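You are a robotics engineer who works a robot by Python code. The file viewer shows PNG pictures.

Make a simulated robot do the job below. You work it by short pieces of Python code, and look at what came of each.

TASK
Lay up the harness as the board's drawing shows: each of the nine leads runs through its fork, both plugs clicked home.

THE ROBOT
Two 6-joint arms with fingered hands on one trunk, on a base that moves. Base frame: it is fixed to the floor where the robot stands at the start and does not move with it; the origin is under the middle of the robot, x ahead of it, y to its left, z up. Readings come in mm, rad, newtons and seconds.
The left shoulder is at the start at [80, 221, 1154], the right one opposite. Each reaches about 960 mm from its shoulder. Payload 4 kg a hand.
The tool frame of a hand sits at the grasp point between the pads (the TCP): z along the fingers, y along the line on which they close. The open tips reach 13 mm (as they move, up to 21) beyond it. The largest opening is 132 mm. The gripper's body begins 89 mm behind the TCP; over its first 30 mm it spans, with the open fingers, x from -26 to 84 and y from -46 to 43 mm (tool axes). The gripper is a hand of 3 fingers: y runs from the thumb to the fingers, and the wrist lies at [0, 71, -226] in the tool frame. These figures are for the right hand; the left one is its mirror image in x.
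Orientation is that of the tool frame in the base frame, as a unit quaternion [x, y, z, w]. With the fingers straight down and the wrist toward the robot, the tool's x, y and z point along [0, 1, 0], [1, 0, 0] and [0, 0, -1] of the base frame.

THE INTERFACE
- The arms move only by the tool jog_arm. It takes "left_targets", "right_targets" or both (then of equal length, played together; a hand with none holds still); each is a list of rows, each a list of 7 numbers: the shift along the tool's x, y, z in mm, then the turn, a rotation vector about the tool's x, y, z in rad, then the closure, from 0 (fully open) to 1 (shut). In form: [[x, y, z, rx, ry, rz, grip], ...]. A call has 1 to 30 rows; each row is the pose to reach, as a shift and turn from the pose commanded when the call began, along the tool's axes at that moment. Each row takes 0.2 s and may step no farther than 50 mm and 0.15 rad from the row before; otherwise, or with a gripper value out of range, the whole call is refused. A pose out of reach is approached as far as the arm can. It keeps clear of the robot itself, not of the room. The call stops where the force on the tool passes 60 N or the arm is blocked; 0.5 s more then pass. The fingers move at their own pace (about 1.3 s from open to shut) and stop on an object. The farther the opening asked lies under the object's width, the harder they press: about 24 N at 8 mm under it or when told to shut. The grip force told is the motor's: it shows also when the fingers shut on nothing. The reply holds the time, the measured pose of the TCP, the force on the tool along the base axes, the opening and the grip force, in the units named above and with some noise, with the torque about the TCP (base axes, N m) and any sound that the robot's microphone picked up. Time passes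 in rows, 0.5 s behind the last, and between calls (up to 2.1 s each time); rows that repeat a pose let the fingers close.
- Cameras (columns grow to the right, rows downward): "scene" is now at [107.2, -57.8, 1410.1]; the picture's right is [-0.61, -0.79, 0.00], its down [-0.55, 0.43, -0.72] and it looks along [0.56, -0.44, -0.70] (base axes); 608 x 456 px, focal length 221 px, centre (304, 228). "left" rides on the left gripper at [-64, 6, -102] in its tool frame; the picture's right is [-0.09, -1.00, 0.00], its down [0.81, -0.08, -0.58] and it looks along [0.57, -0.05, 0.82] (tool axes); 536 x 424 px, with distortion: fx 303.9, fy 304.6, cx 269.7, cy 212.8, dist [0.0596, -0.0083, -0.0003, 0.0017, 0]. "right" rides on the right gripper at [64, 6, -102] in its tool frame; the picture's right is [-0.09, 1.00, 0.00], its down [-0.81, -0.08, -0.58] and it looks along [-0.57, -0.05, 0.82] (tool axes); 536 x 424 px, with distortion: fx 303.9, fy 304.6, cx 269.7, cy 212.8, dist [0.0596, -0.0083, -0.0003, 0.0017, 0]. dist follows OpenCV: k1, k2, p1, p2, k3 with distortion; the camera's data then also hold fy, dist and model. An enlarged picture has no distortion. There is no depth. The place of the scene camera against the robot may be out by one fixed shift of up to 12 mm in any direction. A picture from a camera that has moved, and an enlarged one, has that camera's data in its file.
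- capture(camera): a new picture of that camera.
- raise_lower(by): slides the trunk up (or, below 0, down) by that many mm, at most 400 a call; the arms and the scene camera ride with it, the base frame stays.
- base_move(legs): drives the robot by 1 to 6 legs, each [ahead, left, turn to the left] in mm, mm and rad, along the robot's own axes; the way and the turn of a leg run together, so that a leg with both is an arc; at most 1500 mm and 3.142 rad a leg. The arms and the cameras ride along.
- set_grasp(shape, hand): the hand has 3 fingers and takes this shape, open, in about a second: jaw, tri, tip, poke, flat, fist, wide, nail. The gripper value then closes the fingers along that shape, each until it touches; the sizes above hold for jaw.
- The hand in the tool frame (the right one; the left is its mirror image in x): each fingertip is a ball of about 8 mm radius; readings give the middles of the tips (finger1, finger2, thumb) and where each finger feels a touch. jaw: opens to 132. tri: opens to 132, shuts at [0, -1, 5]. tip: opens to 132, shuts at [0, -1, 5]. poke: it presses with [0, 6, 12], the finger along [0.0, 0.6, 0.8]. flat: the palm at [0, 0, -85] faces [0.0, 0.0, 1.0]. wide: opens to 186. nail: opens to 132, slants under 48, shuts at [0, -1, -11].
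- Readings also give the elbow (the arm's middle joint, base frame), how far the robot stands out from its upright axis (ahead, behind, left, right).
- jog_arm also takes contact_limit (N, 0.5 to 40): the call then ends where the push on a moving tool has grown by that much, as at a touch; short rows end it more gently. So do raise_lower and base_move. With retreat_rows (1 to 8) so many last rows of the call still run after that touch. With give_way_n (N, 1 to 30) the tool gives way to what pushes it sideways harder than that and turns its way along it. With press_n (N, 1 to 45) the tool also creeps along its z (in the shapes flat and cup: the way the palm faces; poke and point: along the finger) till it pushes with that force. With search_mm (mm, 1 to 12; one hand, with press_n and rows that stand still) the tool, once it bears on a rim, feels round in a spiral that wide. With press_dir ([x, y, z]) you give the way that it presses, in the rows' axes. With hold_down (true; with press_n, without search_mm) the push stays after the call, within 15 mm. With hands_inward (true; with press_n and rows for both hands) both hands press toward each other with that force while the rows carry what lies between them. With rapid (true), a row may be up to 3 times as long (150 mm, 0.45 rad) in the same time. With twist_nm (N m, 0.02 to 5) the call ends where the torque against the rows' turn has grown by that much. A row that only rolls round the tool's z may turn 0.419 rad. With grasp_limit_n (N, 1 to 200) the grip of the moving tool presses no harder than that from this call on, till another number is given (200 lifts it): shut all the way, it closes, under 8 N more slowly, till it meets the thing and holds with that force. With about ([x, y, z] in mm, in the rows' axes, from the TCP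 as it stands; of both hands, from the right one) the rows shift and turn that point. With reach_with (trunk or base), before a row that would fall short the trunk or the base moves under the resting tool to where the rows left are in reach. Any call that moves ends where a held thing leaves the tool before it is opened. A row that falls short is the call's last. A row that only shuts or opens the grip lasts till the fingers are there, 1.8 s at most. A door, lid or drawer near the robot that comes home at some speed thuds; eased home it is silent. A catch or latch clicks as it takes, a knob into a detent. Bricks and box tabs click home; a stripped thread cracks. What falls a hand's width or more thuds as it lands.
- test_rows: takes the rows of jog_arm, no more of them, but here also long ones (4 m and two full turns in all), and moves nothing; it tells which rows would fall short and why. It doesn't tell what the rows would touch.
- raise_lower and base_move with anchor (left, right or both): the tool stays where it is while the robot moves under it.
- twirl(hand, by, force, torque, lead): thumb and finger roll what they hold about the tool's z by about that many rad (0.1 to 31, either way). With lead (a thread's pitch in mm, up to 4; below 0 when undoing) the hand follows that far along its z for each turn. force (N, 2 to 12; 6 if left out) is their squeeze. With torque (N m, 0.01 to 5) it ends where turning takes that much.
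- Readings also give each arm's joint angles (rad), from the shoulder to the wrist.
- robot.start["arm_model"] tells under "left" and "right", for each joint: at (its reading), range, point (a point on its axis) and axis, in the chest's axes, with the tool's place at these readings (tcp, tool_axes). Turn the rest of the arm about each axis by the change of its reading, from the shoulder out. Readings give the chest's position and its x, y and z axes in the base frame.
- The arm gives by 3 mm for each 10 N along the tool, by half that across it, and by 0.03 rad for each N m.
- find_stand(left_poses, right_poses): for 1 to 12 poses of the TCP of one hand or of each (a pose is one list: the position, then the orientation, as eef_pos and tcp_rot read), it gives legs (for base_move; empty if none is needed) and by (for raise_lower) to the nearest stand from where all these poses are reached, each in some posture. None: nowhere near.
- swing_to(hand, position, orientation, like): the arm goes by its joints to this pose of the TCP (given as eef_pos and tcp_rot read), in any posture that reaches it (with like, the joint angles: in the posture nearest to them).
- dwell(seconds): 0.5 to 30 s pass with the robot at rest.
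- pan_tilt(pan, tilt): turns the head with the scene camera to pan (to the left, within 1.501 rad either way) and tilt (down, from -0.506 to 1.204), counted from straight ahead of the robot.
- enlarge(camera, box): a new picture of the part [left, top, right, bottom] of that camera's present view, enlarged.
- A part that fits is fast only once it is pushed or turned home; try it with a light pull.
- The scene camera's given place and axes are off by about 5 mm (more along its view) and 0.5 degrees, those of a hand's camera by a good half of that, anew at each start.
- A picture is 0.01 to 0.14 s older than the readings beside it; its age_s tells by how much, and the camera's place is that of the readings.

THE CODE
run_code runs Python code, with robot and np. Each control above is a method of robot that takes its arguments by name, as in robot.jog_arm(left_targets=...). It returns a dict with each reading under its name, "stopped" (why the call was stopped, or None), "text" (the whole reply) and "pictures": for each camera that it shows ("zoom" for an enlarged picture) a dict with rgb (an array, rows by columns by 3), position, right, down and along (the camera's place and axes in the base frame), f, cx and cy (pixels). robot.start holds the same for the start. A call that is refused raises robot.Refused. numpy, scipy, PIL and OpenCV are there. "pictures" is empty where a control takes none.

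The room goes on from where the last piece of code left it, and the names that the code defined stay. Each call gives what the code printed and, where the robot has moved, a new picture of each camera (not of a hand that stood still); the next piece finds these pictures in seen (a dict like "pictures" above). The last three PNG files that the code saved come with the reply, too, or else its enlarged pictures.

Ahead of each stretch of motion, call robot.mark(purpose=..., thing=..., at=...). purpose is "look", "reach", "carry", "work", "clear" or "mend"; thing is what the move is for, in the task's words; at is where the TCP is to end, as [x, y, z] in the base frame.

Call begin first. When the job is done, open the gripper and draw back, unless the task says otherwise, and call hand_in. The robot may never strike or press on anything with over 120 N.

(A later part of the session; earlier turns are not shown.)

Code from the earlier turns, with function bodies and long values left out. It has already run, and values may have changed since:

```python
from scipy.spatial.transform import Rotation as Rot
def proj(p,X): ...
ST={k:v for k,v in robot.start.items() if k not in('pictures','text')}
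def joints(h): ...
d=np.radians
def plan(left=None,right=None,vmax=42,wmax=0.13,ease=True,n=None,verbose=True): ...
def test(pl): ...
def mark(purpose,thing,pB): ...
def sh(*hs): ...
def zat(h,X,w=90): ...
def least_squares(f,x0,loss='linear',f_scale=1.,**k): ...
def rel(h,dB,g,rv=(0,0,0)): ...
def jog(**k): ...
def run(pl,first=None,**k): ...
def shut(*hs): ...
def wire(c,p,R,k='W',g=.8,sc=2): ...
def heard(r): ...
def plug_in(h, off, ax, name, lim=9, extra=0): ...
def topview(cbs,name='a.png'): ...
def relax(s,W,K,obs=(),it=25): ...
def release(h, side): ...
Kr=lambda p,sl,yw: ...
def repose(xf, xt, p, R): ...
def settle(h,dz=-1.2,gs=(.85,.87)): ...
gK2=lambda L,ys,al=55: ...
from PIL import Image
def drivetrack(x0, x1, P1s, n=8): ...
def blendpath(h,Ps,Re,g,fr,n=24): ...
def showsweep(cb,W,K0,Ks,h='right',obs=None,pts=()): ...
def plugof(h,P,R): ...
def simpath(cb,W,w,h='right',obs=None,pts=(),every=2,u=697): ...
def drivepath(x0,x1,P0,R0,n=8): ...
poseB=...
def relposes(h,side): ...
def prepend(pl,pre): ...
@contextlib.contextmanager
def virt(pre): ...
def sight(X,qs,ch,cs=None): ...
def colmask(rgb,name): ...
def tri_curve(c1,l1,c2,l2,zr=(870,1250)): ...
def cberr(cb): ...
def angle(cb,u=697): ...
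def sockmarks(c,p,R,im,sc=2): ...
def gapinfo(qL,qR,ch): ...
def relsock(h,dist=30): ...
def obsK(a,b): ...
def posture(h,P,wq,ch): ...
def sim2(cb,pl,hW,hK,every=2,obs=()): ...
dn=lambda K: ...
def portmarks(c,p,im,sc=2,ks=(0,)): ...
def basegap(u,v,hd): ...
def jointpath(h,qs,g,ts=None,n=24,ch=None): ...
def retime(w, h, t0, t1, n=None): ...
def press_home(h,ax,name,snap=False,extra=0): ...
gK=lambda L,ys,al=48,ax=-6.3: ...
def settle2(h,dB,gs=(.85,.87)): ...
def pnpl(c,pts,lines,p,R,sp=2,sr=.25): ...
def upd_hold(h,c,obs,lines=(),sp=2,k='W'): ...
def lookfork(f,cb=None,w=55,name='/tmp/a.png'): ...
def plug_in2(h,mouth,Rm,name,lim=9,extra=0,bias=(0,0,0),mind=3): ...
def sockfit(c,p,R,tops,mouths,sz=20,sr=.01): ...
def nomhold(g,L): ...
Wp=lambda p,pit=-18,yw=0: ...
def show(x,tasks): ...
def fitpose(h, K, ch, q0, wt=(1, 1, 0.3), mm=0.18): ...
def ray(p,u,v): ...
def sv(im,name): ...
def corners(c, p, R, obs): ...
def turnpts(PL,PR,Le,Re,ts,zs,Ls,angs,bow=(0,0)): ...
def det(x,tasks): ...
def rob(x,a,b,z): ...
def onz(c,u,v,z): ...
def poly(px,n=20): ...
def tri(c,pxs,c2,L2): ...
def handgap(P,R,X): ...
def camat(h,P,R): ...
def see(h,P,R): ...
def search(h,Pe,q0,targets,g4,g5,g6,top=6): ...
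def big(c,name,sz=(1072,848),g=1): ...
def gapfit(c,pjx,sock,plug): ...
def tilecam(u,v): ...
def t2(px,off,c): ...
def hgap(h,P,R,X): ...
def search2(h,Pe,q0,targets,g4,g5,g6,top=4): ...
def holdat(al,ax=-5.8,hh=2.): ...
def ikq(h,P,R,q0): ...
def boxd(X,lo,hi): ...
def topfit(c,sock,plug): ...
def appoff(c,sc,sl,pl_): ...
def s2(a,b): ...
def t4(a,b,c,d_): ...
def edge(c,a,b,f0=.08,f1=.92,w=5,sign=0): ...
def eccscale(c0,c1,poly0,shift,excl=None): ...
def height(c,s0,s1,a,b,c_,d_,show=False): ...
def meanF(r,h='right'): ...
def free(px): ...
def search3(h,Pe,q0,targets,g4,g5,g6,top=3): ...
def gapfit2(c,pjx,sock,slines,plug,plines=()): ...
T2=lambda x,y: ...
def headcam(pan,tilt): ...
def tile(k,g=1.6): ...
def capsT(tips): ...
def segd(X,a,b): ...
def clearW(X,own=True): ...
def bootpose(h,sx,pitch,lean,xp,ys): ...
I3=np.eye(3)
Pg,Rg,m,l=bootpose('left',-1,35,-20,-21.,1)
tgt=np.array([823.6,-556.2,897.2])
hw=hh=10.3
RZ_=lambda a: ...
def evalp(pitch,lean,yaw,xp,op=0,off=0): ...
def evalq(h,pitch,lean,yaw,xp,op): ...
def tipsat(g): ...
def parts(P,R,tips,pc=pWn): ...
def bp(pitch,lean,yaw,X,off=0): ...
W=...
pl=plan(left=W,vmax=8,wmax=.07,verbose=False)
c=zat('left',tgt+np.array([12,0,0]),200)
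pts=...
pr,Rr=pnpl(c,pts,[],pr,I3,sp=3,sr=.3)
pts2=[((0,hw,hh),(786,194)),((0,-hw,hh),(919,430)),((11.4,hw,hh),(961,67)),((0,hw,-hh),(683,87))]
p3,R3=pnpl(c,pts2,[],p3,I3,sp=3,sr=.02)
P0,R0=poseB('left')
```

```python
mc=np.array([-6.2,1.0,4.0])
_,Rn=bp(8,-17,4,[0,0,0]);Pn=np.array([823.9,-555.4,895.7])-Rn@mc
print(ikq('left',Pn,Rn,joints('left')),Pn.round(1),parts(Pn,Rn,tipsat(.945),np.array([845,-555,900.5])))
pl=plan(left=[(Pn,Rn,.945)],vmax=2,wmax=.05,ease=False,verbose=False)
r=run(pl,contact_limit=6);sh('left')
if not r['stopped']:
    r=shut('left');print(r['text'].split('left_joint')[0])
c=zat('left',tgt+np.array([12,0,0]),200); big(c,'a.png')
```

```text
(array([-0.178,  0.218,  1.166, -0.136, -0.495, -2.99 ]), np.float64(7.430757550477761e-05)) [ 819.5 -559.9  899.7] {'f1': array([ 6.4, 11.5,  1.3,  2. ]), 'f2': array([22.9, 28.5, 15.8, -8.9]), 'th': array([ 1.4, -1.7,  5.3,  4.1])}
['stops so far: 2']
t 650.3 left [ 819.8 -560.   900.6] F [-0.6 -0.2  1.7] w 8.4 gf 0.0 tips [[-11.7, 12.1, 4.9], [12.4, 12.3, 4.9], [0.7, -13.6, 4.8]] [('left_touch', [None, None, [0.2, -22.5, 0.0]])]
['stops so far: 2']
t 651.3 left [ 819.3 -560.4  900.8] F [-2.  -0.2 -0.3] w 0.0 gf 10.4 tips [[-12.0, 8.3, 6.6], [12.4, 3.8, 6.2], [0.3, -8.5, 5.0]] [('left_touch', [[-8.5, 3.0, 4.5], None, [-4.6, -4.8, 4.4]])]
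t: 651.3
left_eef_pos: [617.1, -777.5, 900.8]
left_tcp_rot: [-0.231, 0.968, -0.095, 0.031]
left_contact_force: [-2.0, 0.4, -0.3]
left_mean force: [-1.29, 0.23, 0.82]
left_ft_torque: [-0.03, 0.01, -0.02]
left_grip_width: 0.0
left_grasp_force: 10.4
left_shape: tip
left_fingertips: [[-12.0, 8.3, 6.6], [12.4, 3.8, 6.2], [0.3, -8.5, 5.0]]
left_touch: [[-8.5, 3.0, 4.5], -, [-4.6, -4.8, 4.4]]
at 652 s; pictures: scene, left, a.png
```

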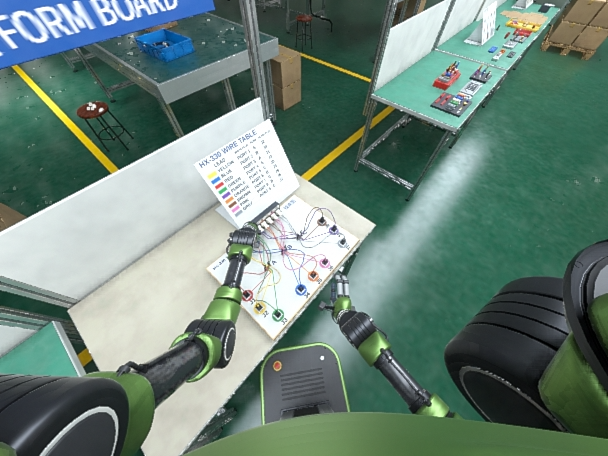

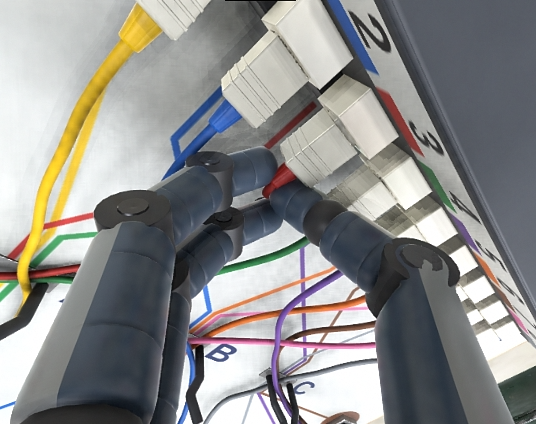

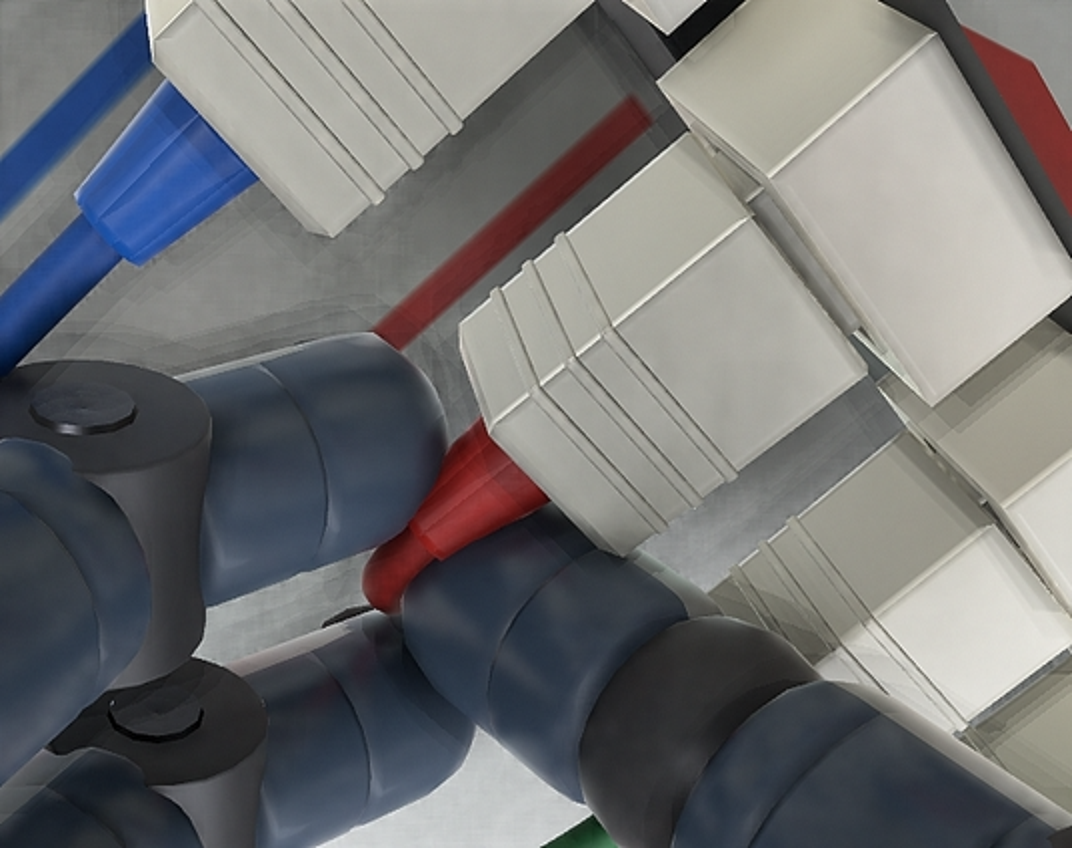

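```python
pts=[((11,7.25,7.75),(753,213)),((11,-7.25,7.75),(866,370)),((11,7.25,-7.75),(690,131)),((-9.6,7.25,-7.75),(459,324)),((-9.6,-7.25,7.75),(636,545)),((-9.6,7.25,7.75),(500,422))]
pr,Rr=pnpl(c,pts,[],pr,I3,sp=3,sr=.3)
print('red',pr.round(1),np.degrees(Rot.from_matrix(Rr).as_rotvec()).round(1))
pts2=[((0,hw,hh),(771,177)),((0,-hw,hh),(933,404)),((11.4,hw,hh),(933,34)),((0,hw,-hh),(658,78))]
p3,R3=pnpl(c,pts2,[],p3,I3,sp=3,sr=.02);print('port3',p3.round(1),np.degrees(Rot.from_matrix(R3).as_rotvec()).round(1))
print('front',(pr+Rr@[11,0,0]).round(1),'boot',(pr+Rr@[-20,0,0]).round(1))
Image.fromarray(wire(c,pr,Rr)).save('a.png')
```

```text
rms 0.29
red [ 844.7 -556.7  898.7] [-0.6 -4.3  0.9]
rms 0.05
port3 [ 856.5 -554.7  903.1] [ 0.1 -0.5 -0. ]
front [ 855.7 -556.5  899.5] boot [ 824.8 -557.   897.2]
at 652 s; pictures: a.png
```

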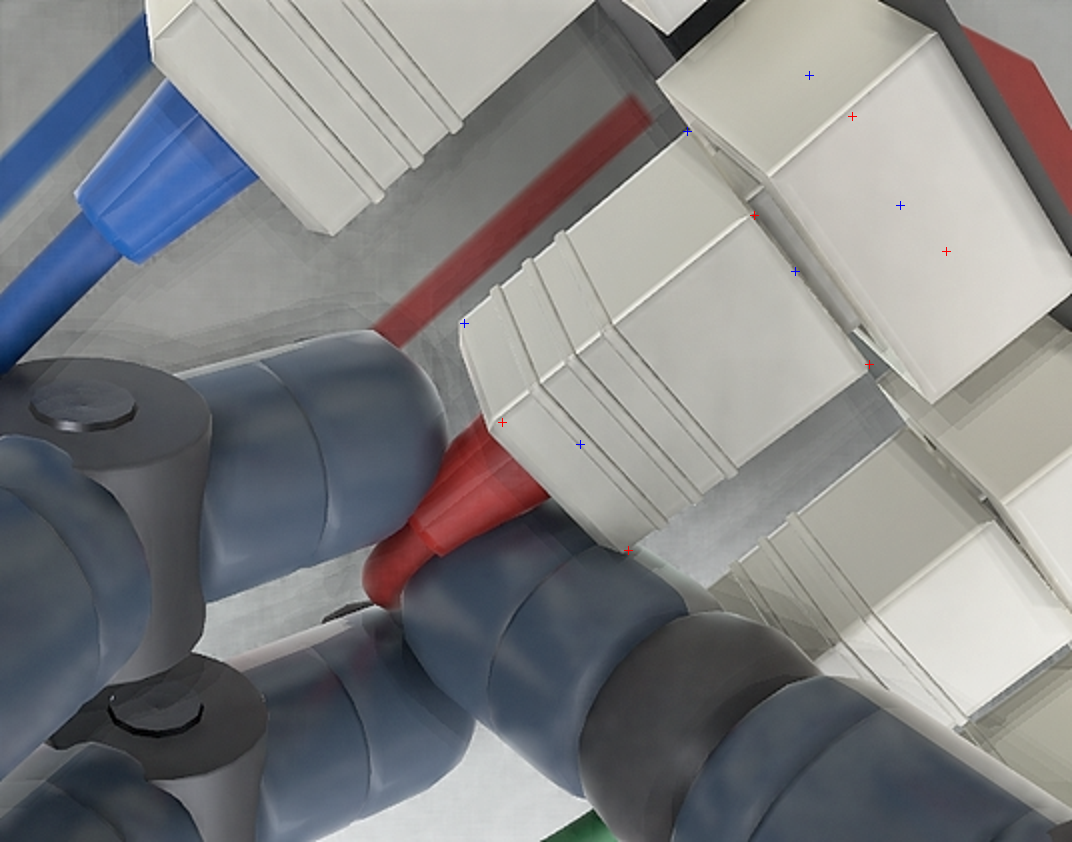

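```python
mark('work','red lead, white plug in port 3',poseB('left')[0]+[-3,.5,3])
rows=[rel('left',v,1) for v in([0,.3,1.6],[-.8,.5,3],[-2,.5,3],[-3,.5,3],[-3,.5,3],[-3,.5,3],[-3,.5,3])]
r=jog(left_targets=rows);sh('left');print(meanF(r,'left'),heard(r))
c=zat('left',tgt+np.array([12,0,0]),200); big(c,'a.png')
```

```text
['stops so far: 2']
t 653.1 left [ 818.4 -559.9  902.3] F [ 4.  -1.3 -1.6] w 0.0 gf 24.0 tips [[-11.8, 7.2, 5.9], [12.2, -1.3, 2.8], [-0.5, -4.9, 3.5]] [('left_touch', [[-9.0, 3.2, 4.5], None, [-1.4, -1.6, 2.8]])]
['left_mean force: [3.68, -1.43, -0.87]'] []
at 653 s; pictures: scene, left, a.png
```

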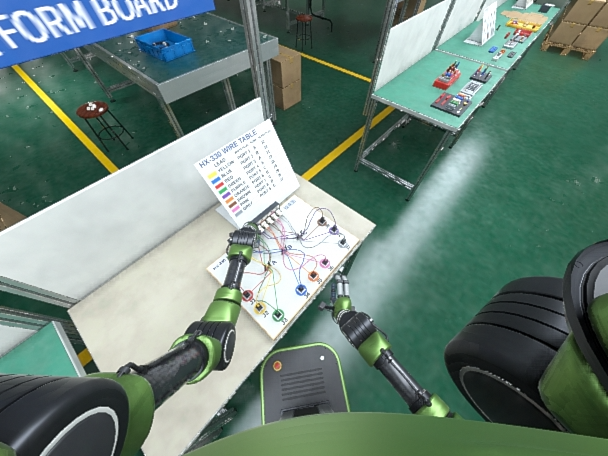

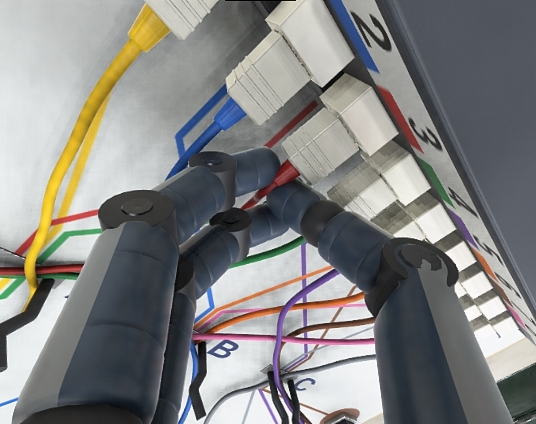

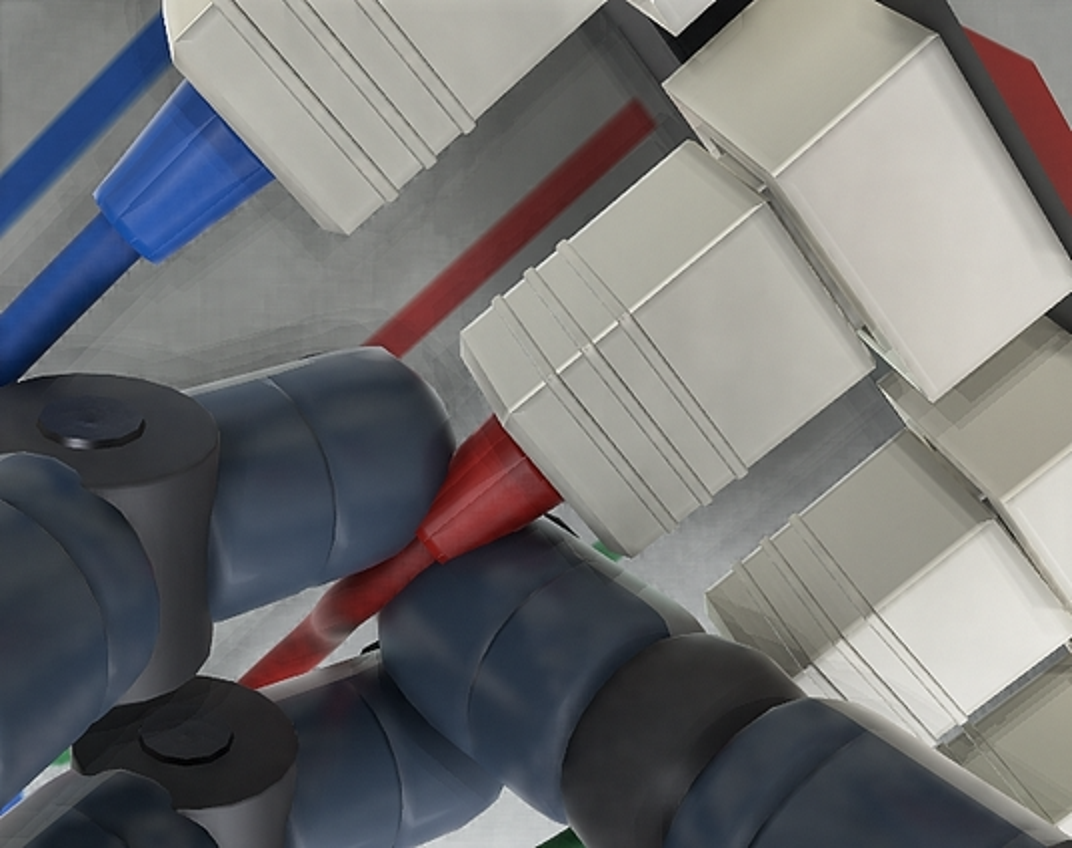

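```python
cA=c
pts=[((11,7.25,7.75),(765,201)),((11,-7.25,7.75),(876,367)),((11,7.25,-7.75),(692,140)),((-9.6,7.25,-7.75),(461,326)),((-9.6,-7.25,7.75),(645,543)),((-9.6,7.25,7.75),(512,409))]
pr,Rr=pnpl(c,pts,[],pr,I3,sp=3,sr=.3)
print('red',pr.round(1),np.degrees(Rot.from_matrix(Rr).as_rotvec()).round(1))
rows=[[0,0,0,0,0,0,1]]*6
R0=poseB('left')[1]
r=jog(left_targets=[rel('left',v,1) for v in([-1.2,0,0],)*6]);sh('left');print(meanF(r,'left'),heard(r))
c=zat('left',tgt+np.array([12,0,0]),200); big(c,'a.png')
```

```text
rms 0.34
red [ 844.9 -556.7  898.8] [-2.7 -0.1 -1.6]
['stops so far: 2']
t 654.4 left [ 817.  -559.7  903.1] F [ 3.8  0.9 -0.6] w 0.0 gf 24.2 tips [[-12.0, 6.7, 5.1], [12.2, -1.3, 2.8], [-0.5, -4.9, 3.5]] [('left_touch', [[-9.6, 2.1, 3.5], None, [0.6, -1.3, 2.1]])]
['left_mean force: [4.14, -0.81, -1.25]'] []
at 654 s; pictures: scene, a.png
```

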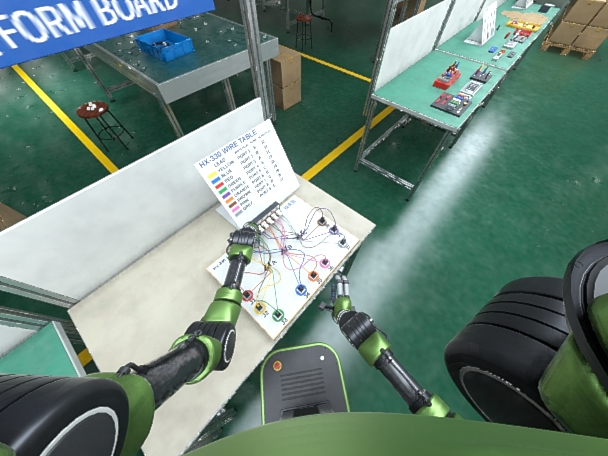

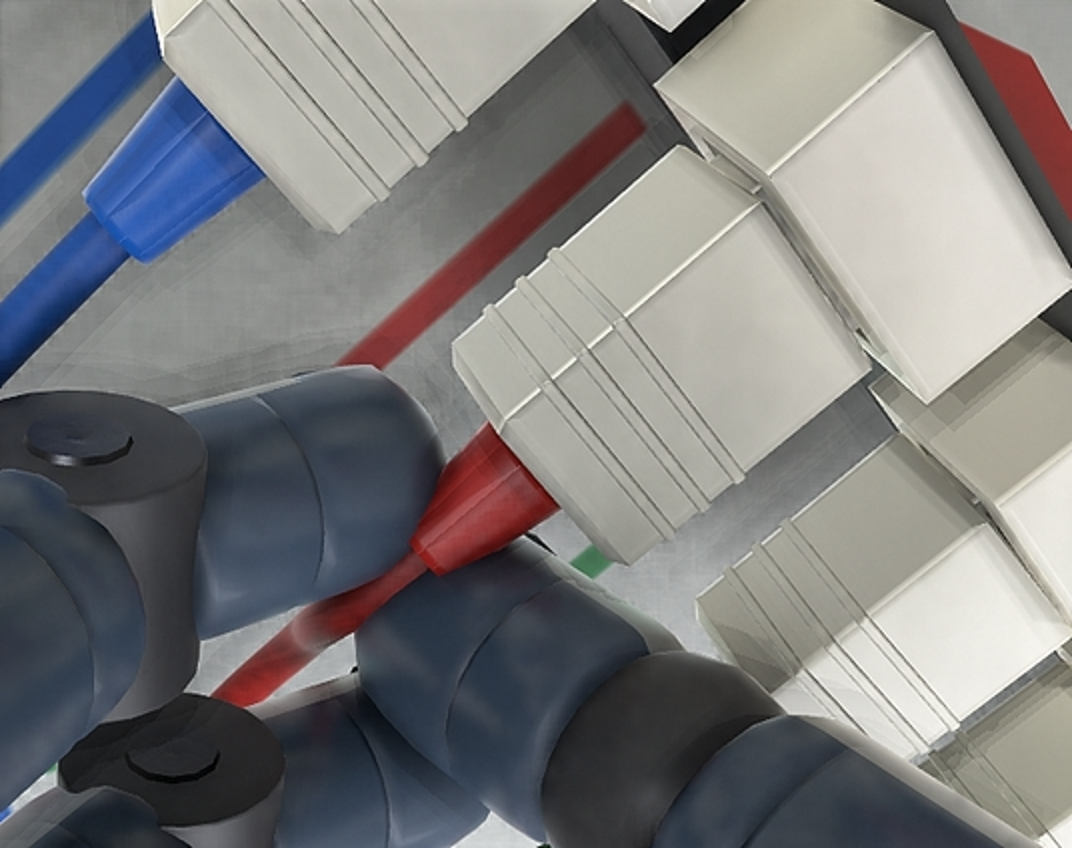

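```python
cB=c
R0=poseB('left')[1]
r=jog(left_targets=[[0,0,0,0,0,0,1]]*5,press_n=6,press_dir=list(map(float,R0.T@np.array([-1.,0.03,-0.05]))));sh('left');print(meanF(r,'left'),heard(r))
c=zat('left',tgt+np.array([12,0,0]),200); big(c,'a.png')
```

```text
['stops so far: 2']
t 655.6 left [ 816.2 -560.8  902.7] F [ 4.4 -0.5 -1.3] w 0.0 gf 24.2 tips [[-11.9, 5.6, 4.5], [12.2, -1.3, 2.8], [-0.7, -4.4, 3.2]] [('left_touch', [[-9.7, 1.0, 2.7], None, [0.4, -2.5, 2.2]])]
['left_mean force: [4.46, -1.03, -1.05]'] []
at 656 s; pictures: scene, a.png
```

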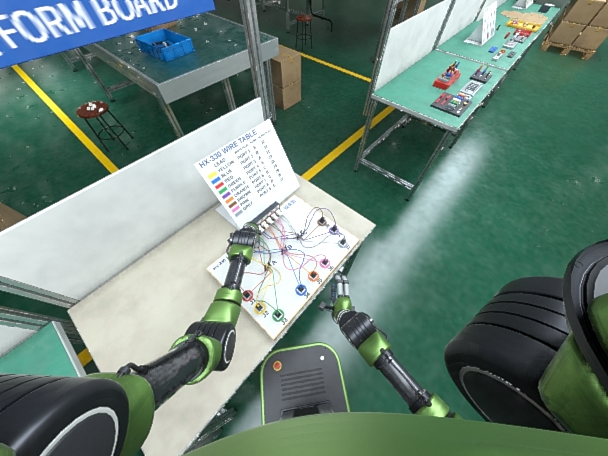

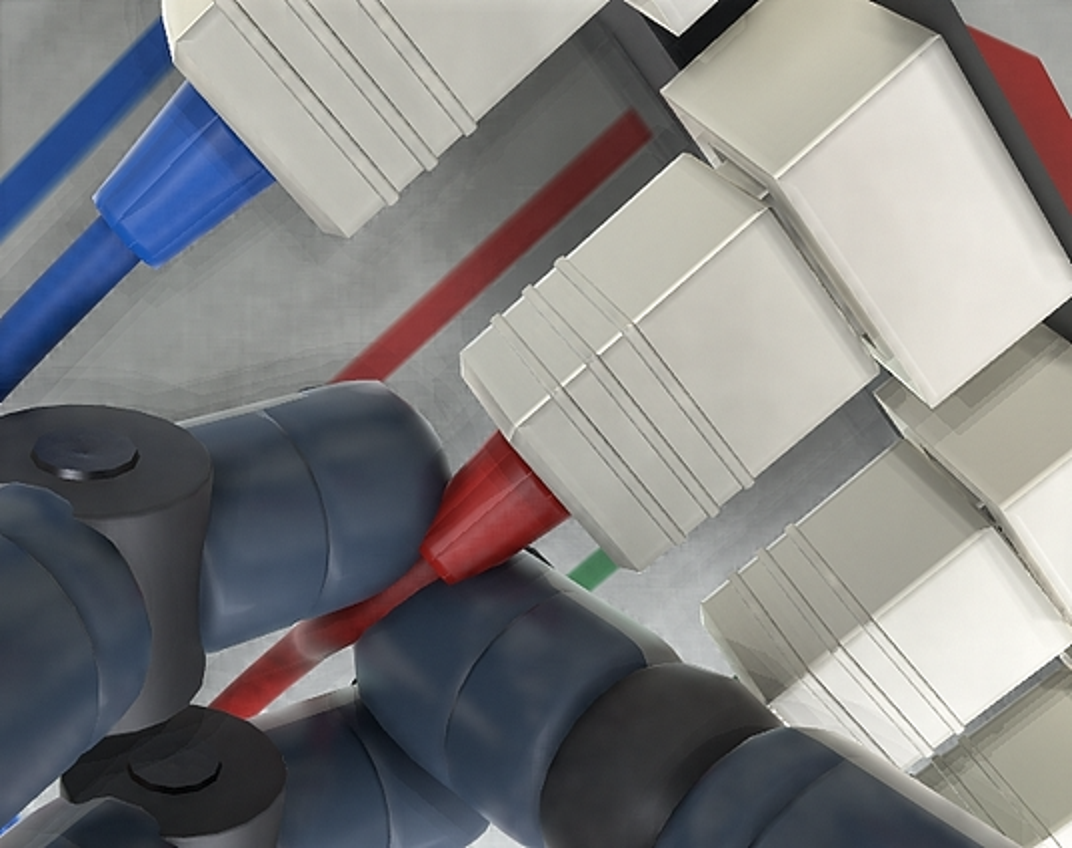

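```python
cC=c
rows=[rel('left',v,1) for v in([-1.2,-.9,-.4],[-2.6,-1.8,-.8],[-4,-2,-.9],[-4,-2,-.9],[-4,-2,-.9],[-4,-2,-.9])]
r=jog(left_targets=rows);sh('left');print(meanF(r,'left'),heard(r))
c=zat('left',tgt+np.array([10,0,0]),200); big(c,'a.png')
```

```text
['stops so far: 2']
t 656.9 left [ 813.1 -561.7  901.2] F [ 7.5  1.2 -1.2] w 0.0 gf 24.2 tips [[-11.5, 4.0, 4.7], [12.2, -1.3, 2.8], [0.1, -3.9, 2.3]] [('left_touch', [[-11.4, -1.4, 3.1], None, None])]
['left_mean force: [7.7, -1.15, -1.36]'] []
at 657 s; pictures: scene, left, a.png
```

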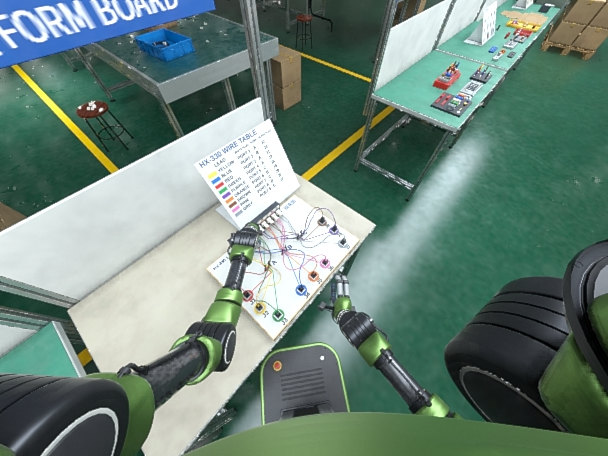

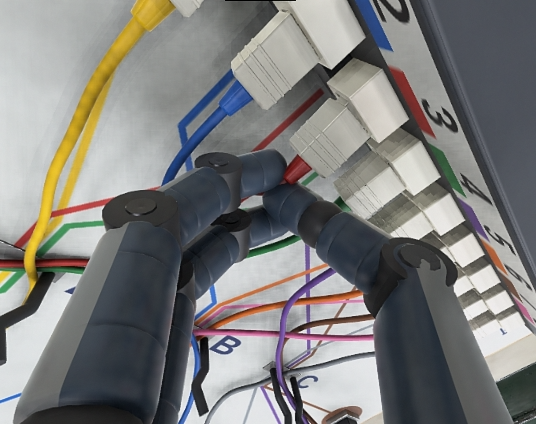

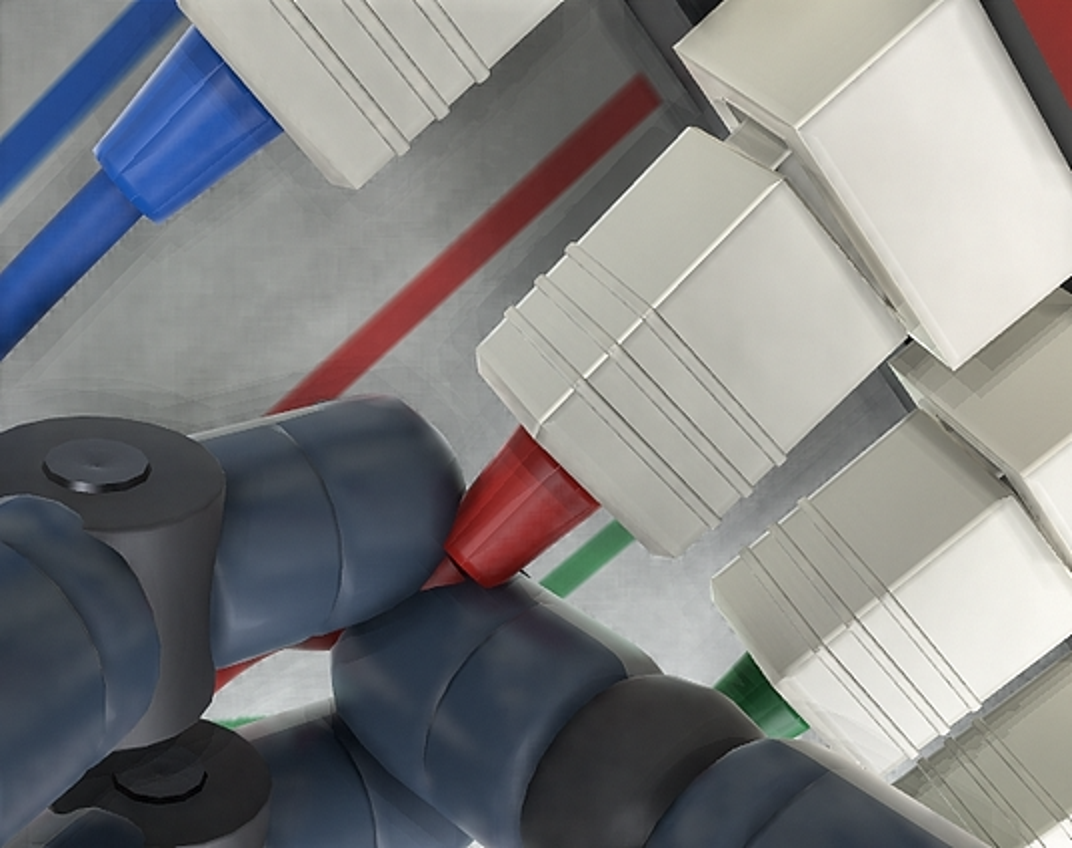

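```python
cD=c
def fitrel(c,plug,prt):
    # joint fit, both with the same size assumptions
    p3,R3=pnpl(c,prt,[],np.array([856,-555,901.]),I3,sp=3,sr=.01)
    pp,RR=pnpl(c,plug,[],np.array([844.5,-556,899.]),I3,sp=3,sr=.3)
    print('port',p3.round(1),'plug',pp.round(1),'ang',np.degrees(Rot.from_matrix(RR).as_rotvec()).round(1),'front-port',(pp+RR@[11,0,0]-p3).round(1));return pp,RR
hw=hh=10.0
def PL(a,b,c_,d_,e,f): return [((11,7.25,7.75),a),((11,-7.25,7.75),b),((11,7.25,-7.75),c_),((-9.6,7.25,-7.75),d_),((-9.6,-7.25,7.75),e),((-9.6,7.25,7.75),f)]
def PT(a,b,c_): return [((0,hw,hh),a),((0,-hw,hh),b),((0,hw,-hh),c_)]
print('D');pp,RR=fitrel(cD,PL((781,179),(910,338),(691,127),(476,349),(690,545),(540,418)),PT((796,128),(954,371),(674,46)))
print('C');fitrel(cC,PL((768,208),(880,372),(686,152),(461,353),(655,558),(517,429)),PT((776,178),(931,408),(661,89)))
Image.fromarray(wire(cD,pp,RR)).save('a.png')
```

```text
D
rms 0.06
rms 0.36
port [ 855.5 -553.4  903.9] plug [ 843.8 -557.6  899.6] ang [-2.9  3.   3.8] front-port [-0.7 -3.5 -4.9]
C
rms 0.06
rms 0.34
port [ 855.7 -554.3  904.6] plug [ 844.2 -557.3  900.1] ang [-2.7  1.6  0.1] front-port [-0.5 -2.9 -4.8]
at 657 s; pictures: a.png
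```

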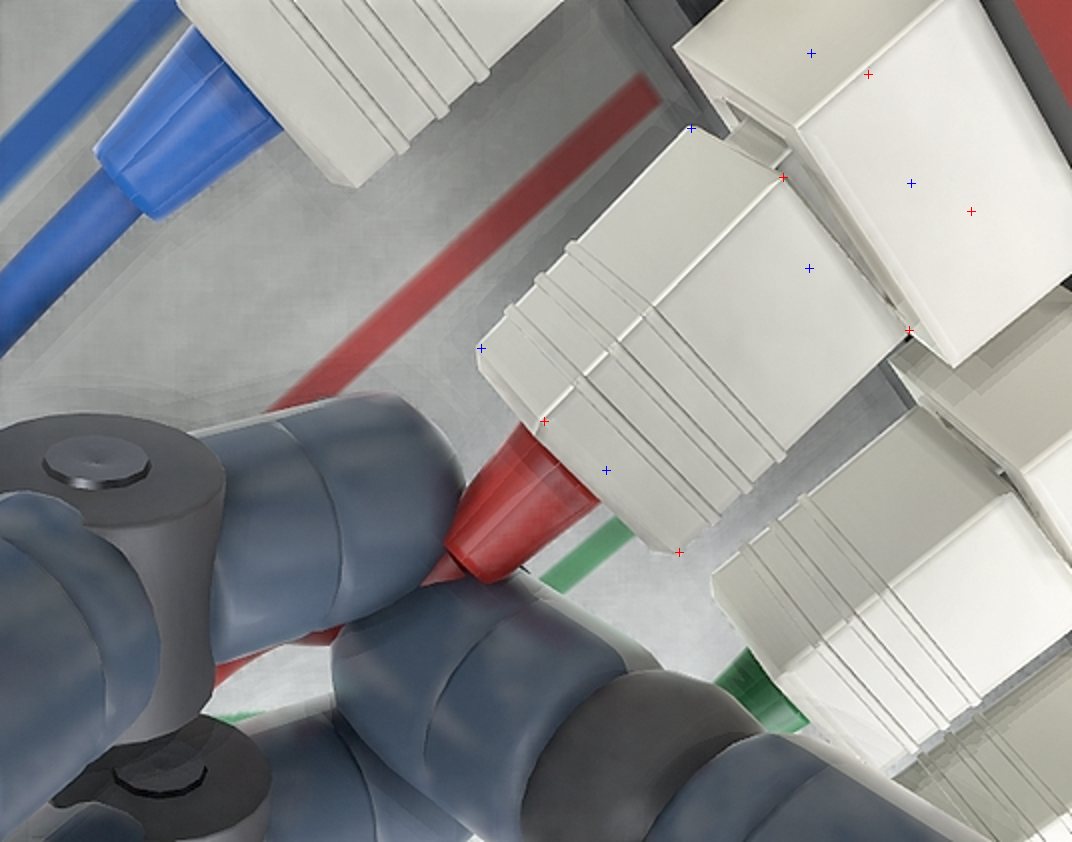

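```python
def rayc(c,p): 
    v=c['along']+c['right']*(p[0]/2-c['cx'])/c['f']+c['down']*(p[1]/2-c['cy'])/c['f'];return v/np.linalg.norm(v)
def nrm(c,a,b): n=np.cross(rayc(c,a),rayc(c,b));return n/np.linalg.norm(n)
def oriL(c,Lx,Ly,Lz):
    def res(x):
        R=Rot.from_rotvec(x).as_matrix();return [nrm(c,*l)@R[:,k] for k,L in enumerate((Lx,Ly,Lz)) for l in L]+list(x*1e-3)
    s=least_squares(res,np.zeros(3));return np.degrees(s.x).round(1),np.degrees(np.abs(s.fun).max()).round(2)
print('red D',oriL(cD,[((781,179),(545,414)),((910,338),(690,545)),((691,127),(476,349))],[((781,179),(910,338)),((648,310),(784,462)),((577,382),(718,528))],[((781,179),(691,127)),((648,310),(568,245)),((577,382),(506,310))]))
print('port D',oriL(cD,[((796,128),(942,0)),((954,371),(1072,277)),((674,46),(723,0))],[((796,128),(954,371))],[((796,128),(674,46))]))
print('red C',oriL(cC,[((768,208),(522,425)),((880,372),(655,558)),((686,152),(461,353))],[((768,208),(880,372)),((632,327),(754,486)),((559,391),(683,541))],[((768,208),(686,152)),((632,327),(558,258)),((559,391),(492,319))]))
print('port C',oriL(cC,[((776,178),(938,35)),((931,408),(1072,300)),((661,89),(757,0))],[((776,178),(931,408))],[((776,178),(661,89))]))
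```

```text
red D (array([-1. ,  3.1,  3.1]), np.float64(0.62))
port D (array([ 1.4,  0.1, -0. ]), np.float64(0.72))
red C (array([ 1. ,  2.8, -1.2]), np.float64(0.69))
port C (array([ 1.3, -0.2, -0.2]), np.float64(1.23))
at 657 s; pictures: none, as the robot has not moved
```

```python
rows=[rel('left',v,1) for v in([0,.8,-1],[0,1.5,-2],[0,1.8,-2.6],[0,1.8,-2.6],[0,1.8,-2.6],[0,1.8,-2.6])]
r=jog(left_targets=rows);sh('left');print(meanF(r,'left'),heard(r))
c=zat('left',tgt+np.array([10,0,0]),200); big(c,'a.png')
```

```text
['stops so far: 2']
t 658.2 left [ 813.4 -560.5  899.5] F [6.4 0.7 0.2] w 0.0 gf 24.0 tips [[-12.8, 3.2, 4.0], [12.2, -1.3, 2.8], [0.1, -3.9, 2.3]] [('left_touch', [[-10.8, -2.0, 2.5], None, None])]
['left_mean force: [6.98, -1.53, -0.04]'] []
at 658 s; pictures: scene, a.png
```

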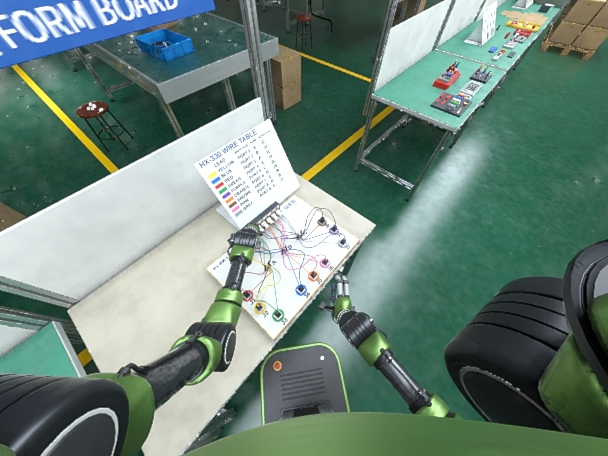

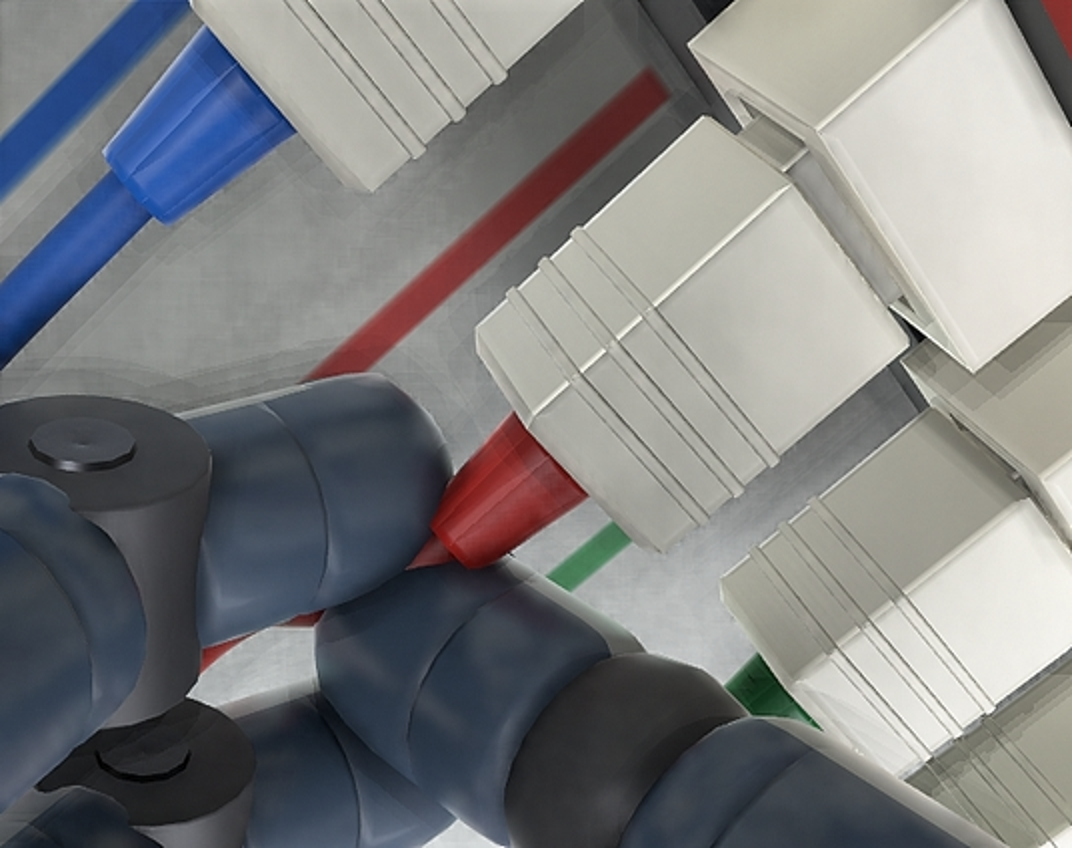

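```python
cE=c
mark('mend','red lead, white plug in port 3',poseB('left')[0]+[-4,0,0])
rows=[rel('left',v,1) for v in([-1.3,.3,0],[-2.6,.5,0],[-3.8,.6,0],[-3.8,.6,0],[-3.8,.6,0])]
r=jog(left_targets=rows);sh('left');print(meanF(r,'left'),heard(r))
c=zat('left',tgt+np.array([8,0,0]),220); big(c,'a.png')
```

```text
['stops so far: 2']
t 659.3 left [ 810.8 -559.8  899.4] F [ 9.3  1.2 -1. ] w 0.0 gf 24.4 tips [[-12.8, 3.2, 4.0], [12.2, -1.3, 2.8], [0.1, -3.9, 2.3]] [('left_touch', [[-11.5, -1.6, 2.5], None, None])]
['left_mean force: [7.67, -1.96, -0.2]'] []
at 659 s; pictures: scene, a.png
```

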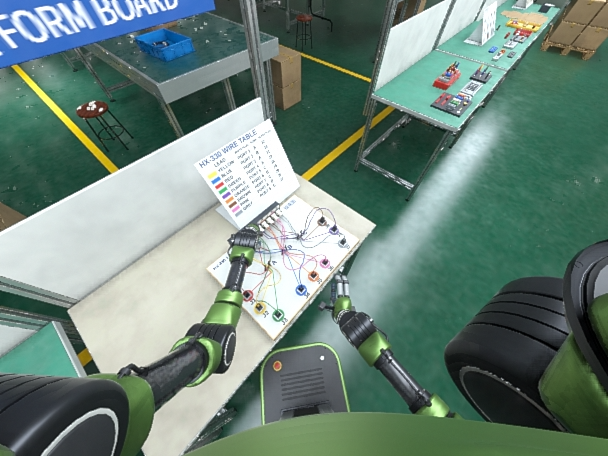

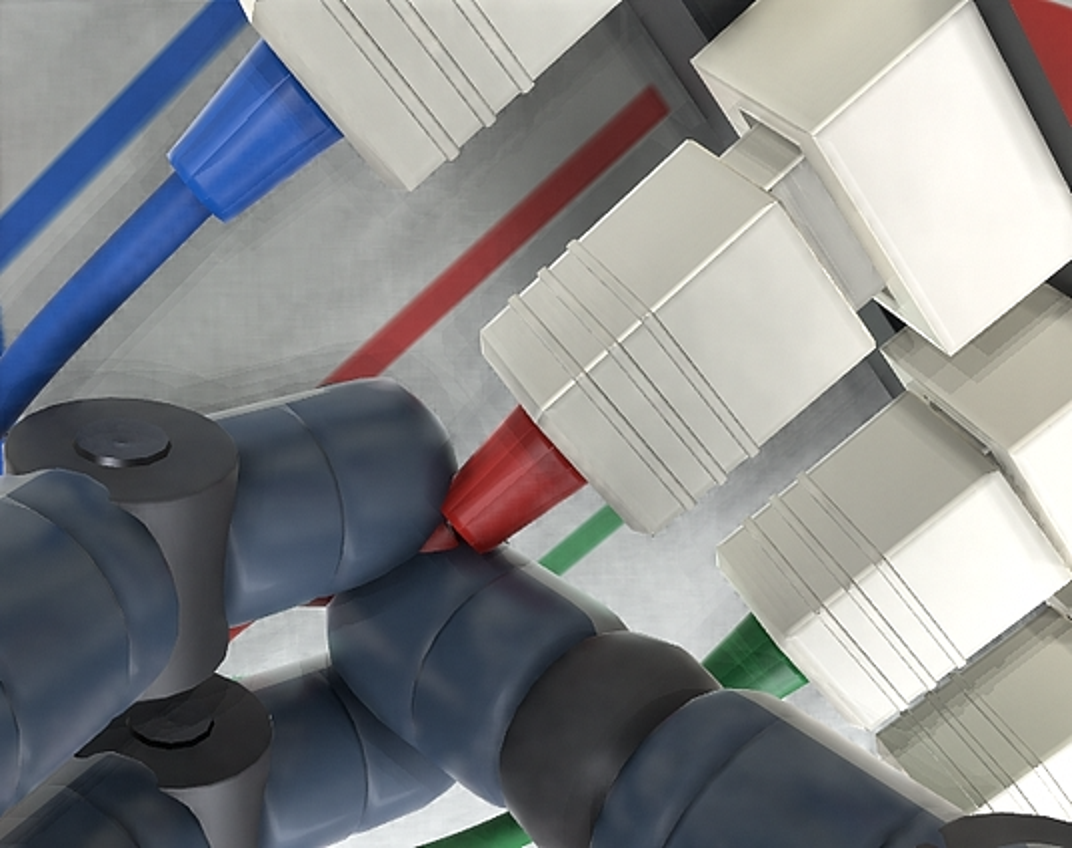

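```python
cF=c
rows=[rel('left',v,1) for v in([-.8,.3,0],[-1.5,.5,0],[-1.5,.5,0],[-1.5,.5,0])]
r=jog(left_targets=rows);sh('left');print(meanF(r,'left'),heard(r))
c=zat('left',tgt+np.array([8,0,0]),220); big(c,'a.png')
```

```text
['heard: pop', 'stops so far: 2']
t 660.7 left [ 804.4 -558.6  898.8] F [0.5 0.3 0.2] w 0.0 gf 11.0 tips [[-11.9, 4.2, 5.3], [12.0, 1.6, 4.6], [-0.1, -3.1, 3.4]] [('left_touch', [[-11.3, -0.5, 2.7], None, None])]
['left_mean force: [-0.02, -0.23, 0.1]'] ['heard: pop']
at 661 s; pictures: scene, left, a.png
```

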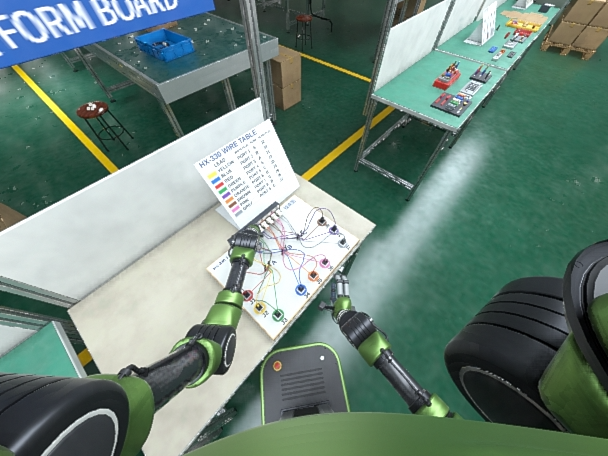

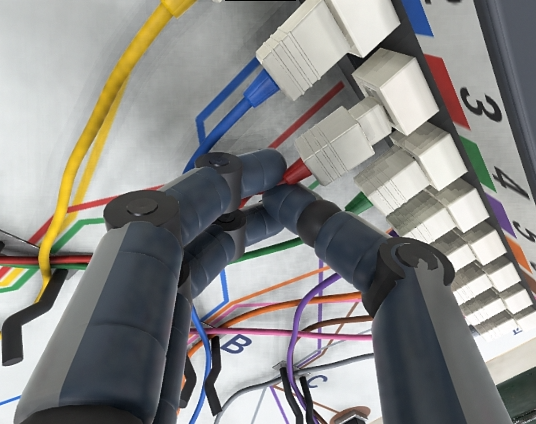

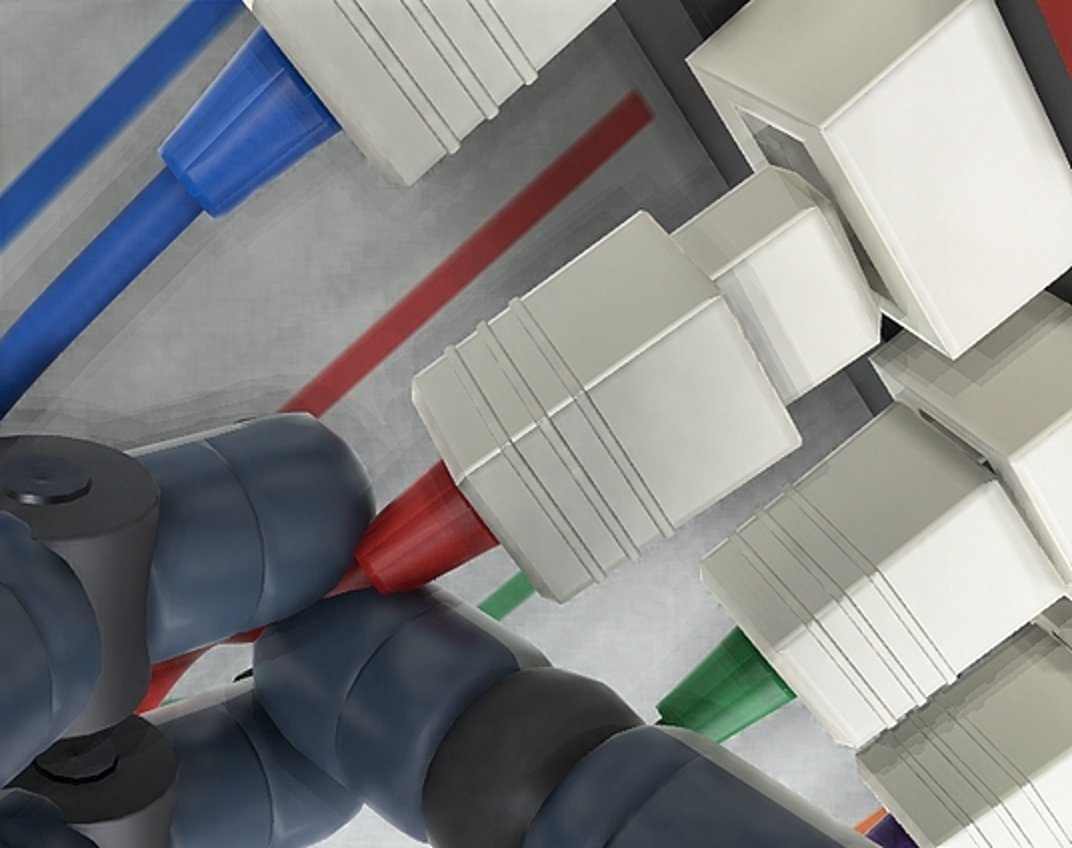

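```python
cG=c
cz=zat('left',np.array([853,-556,901.]),95); big(cz,'a.png',g=1.6)
cs_=zat('scene',np.array([845,-556,901.]),37); big(cs_,'b.png',(1216,912))
big(cG,'c.png',g=1.5)
```

```text
at 661 s; pictures: a.png, b.png, c.png
```

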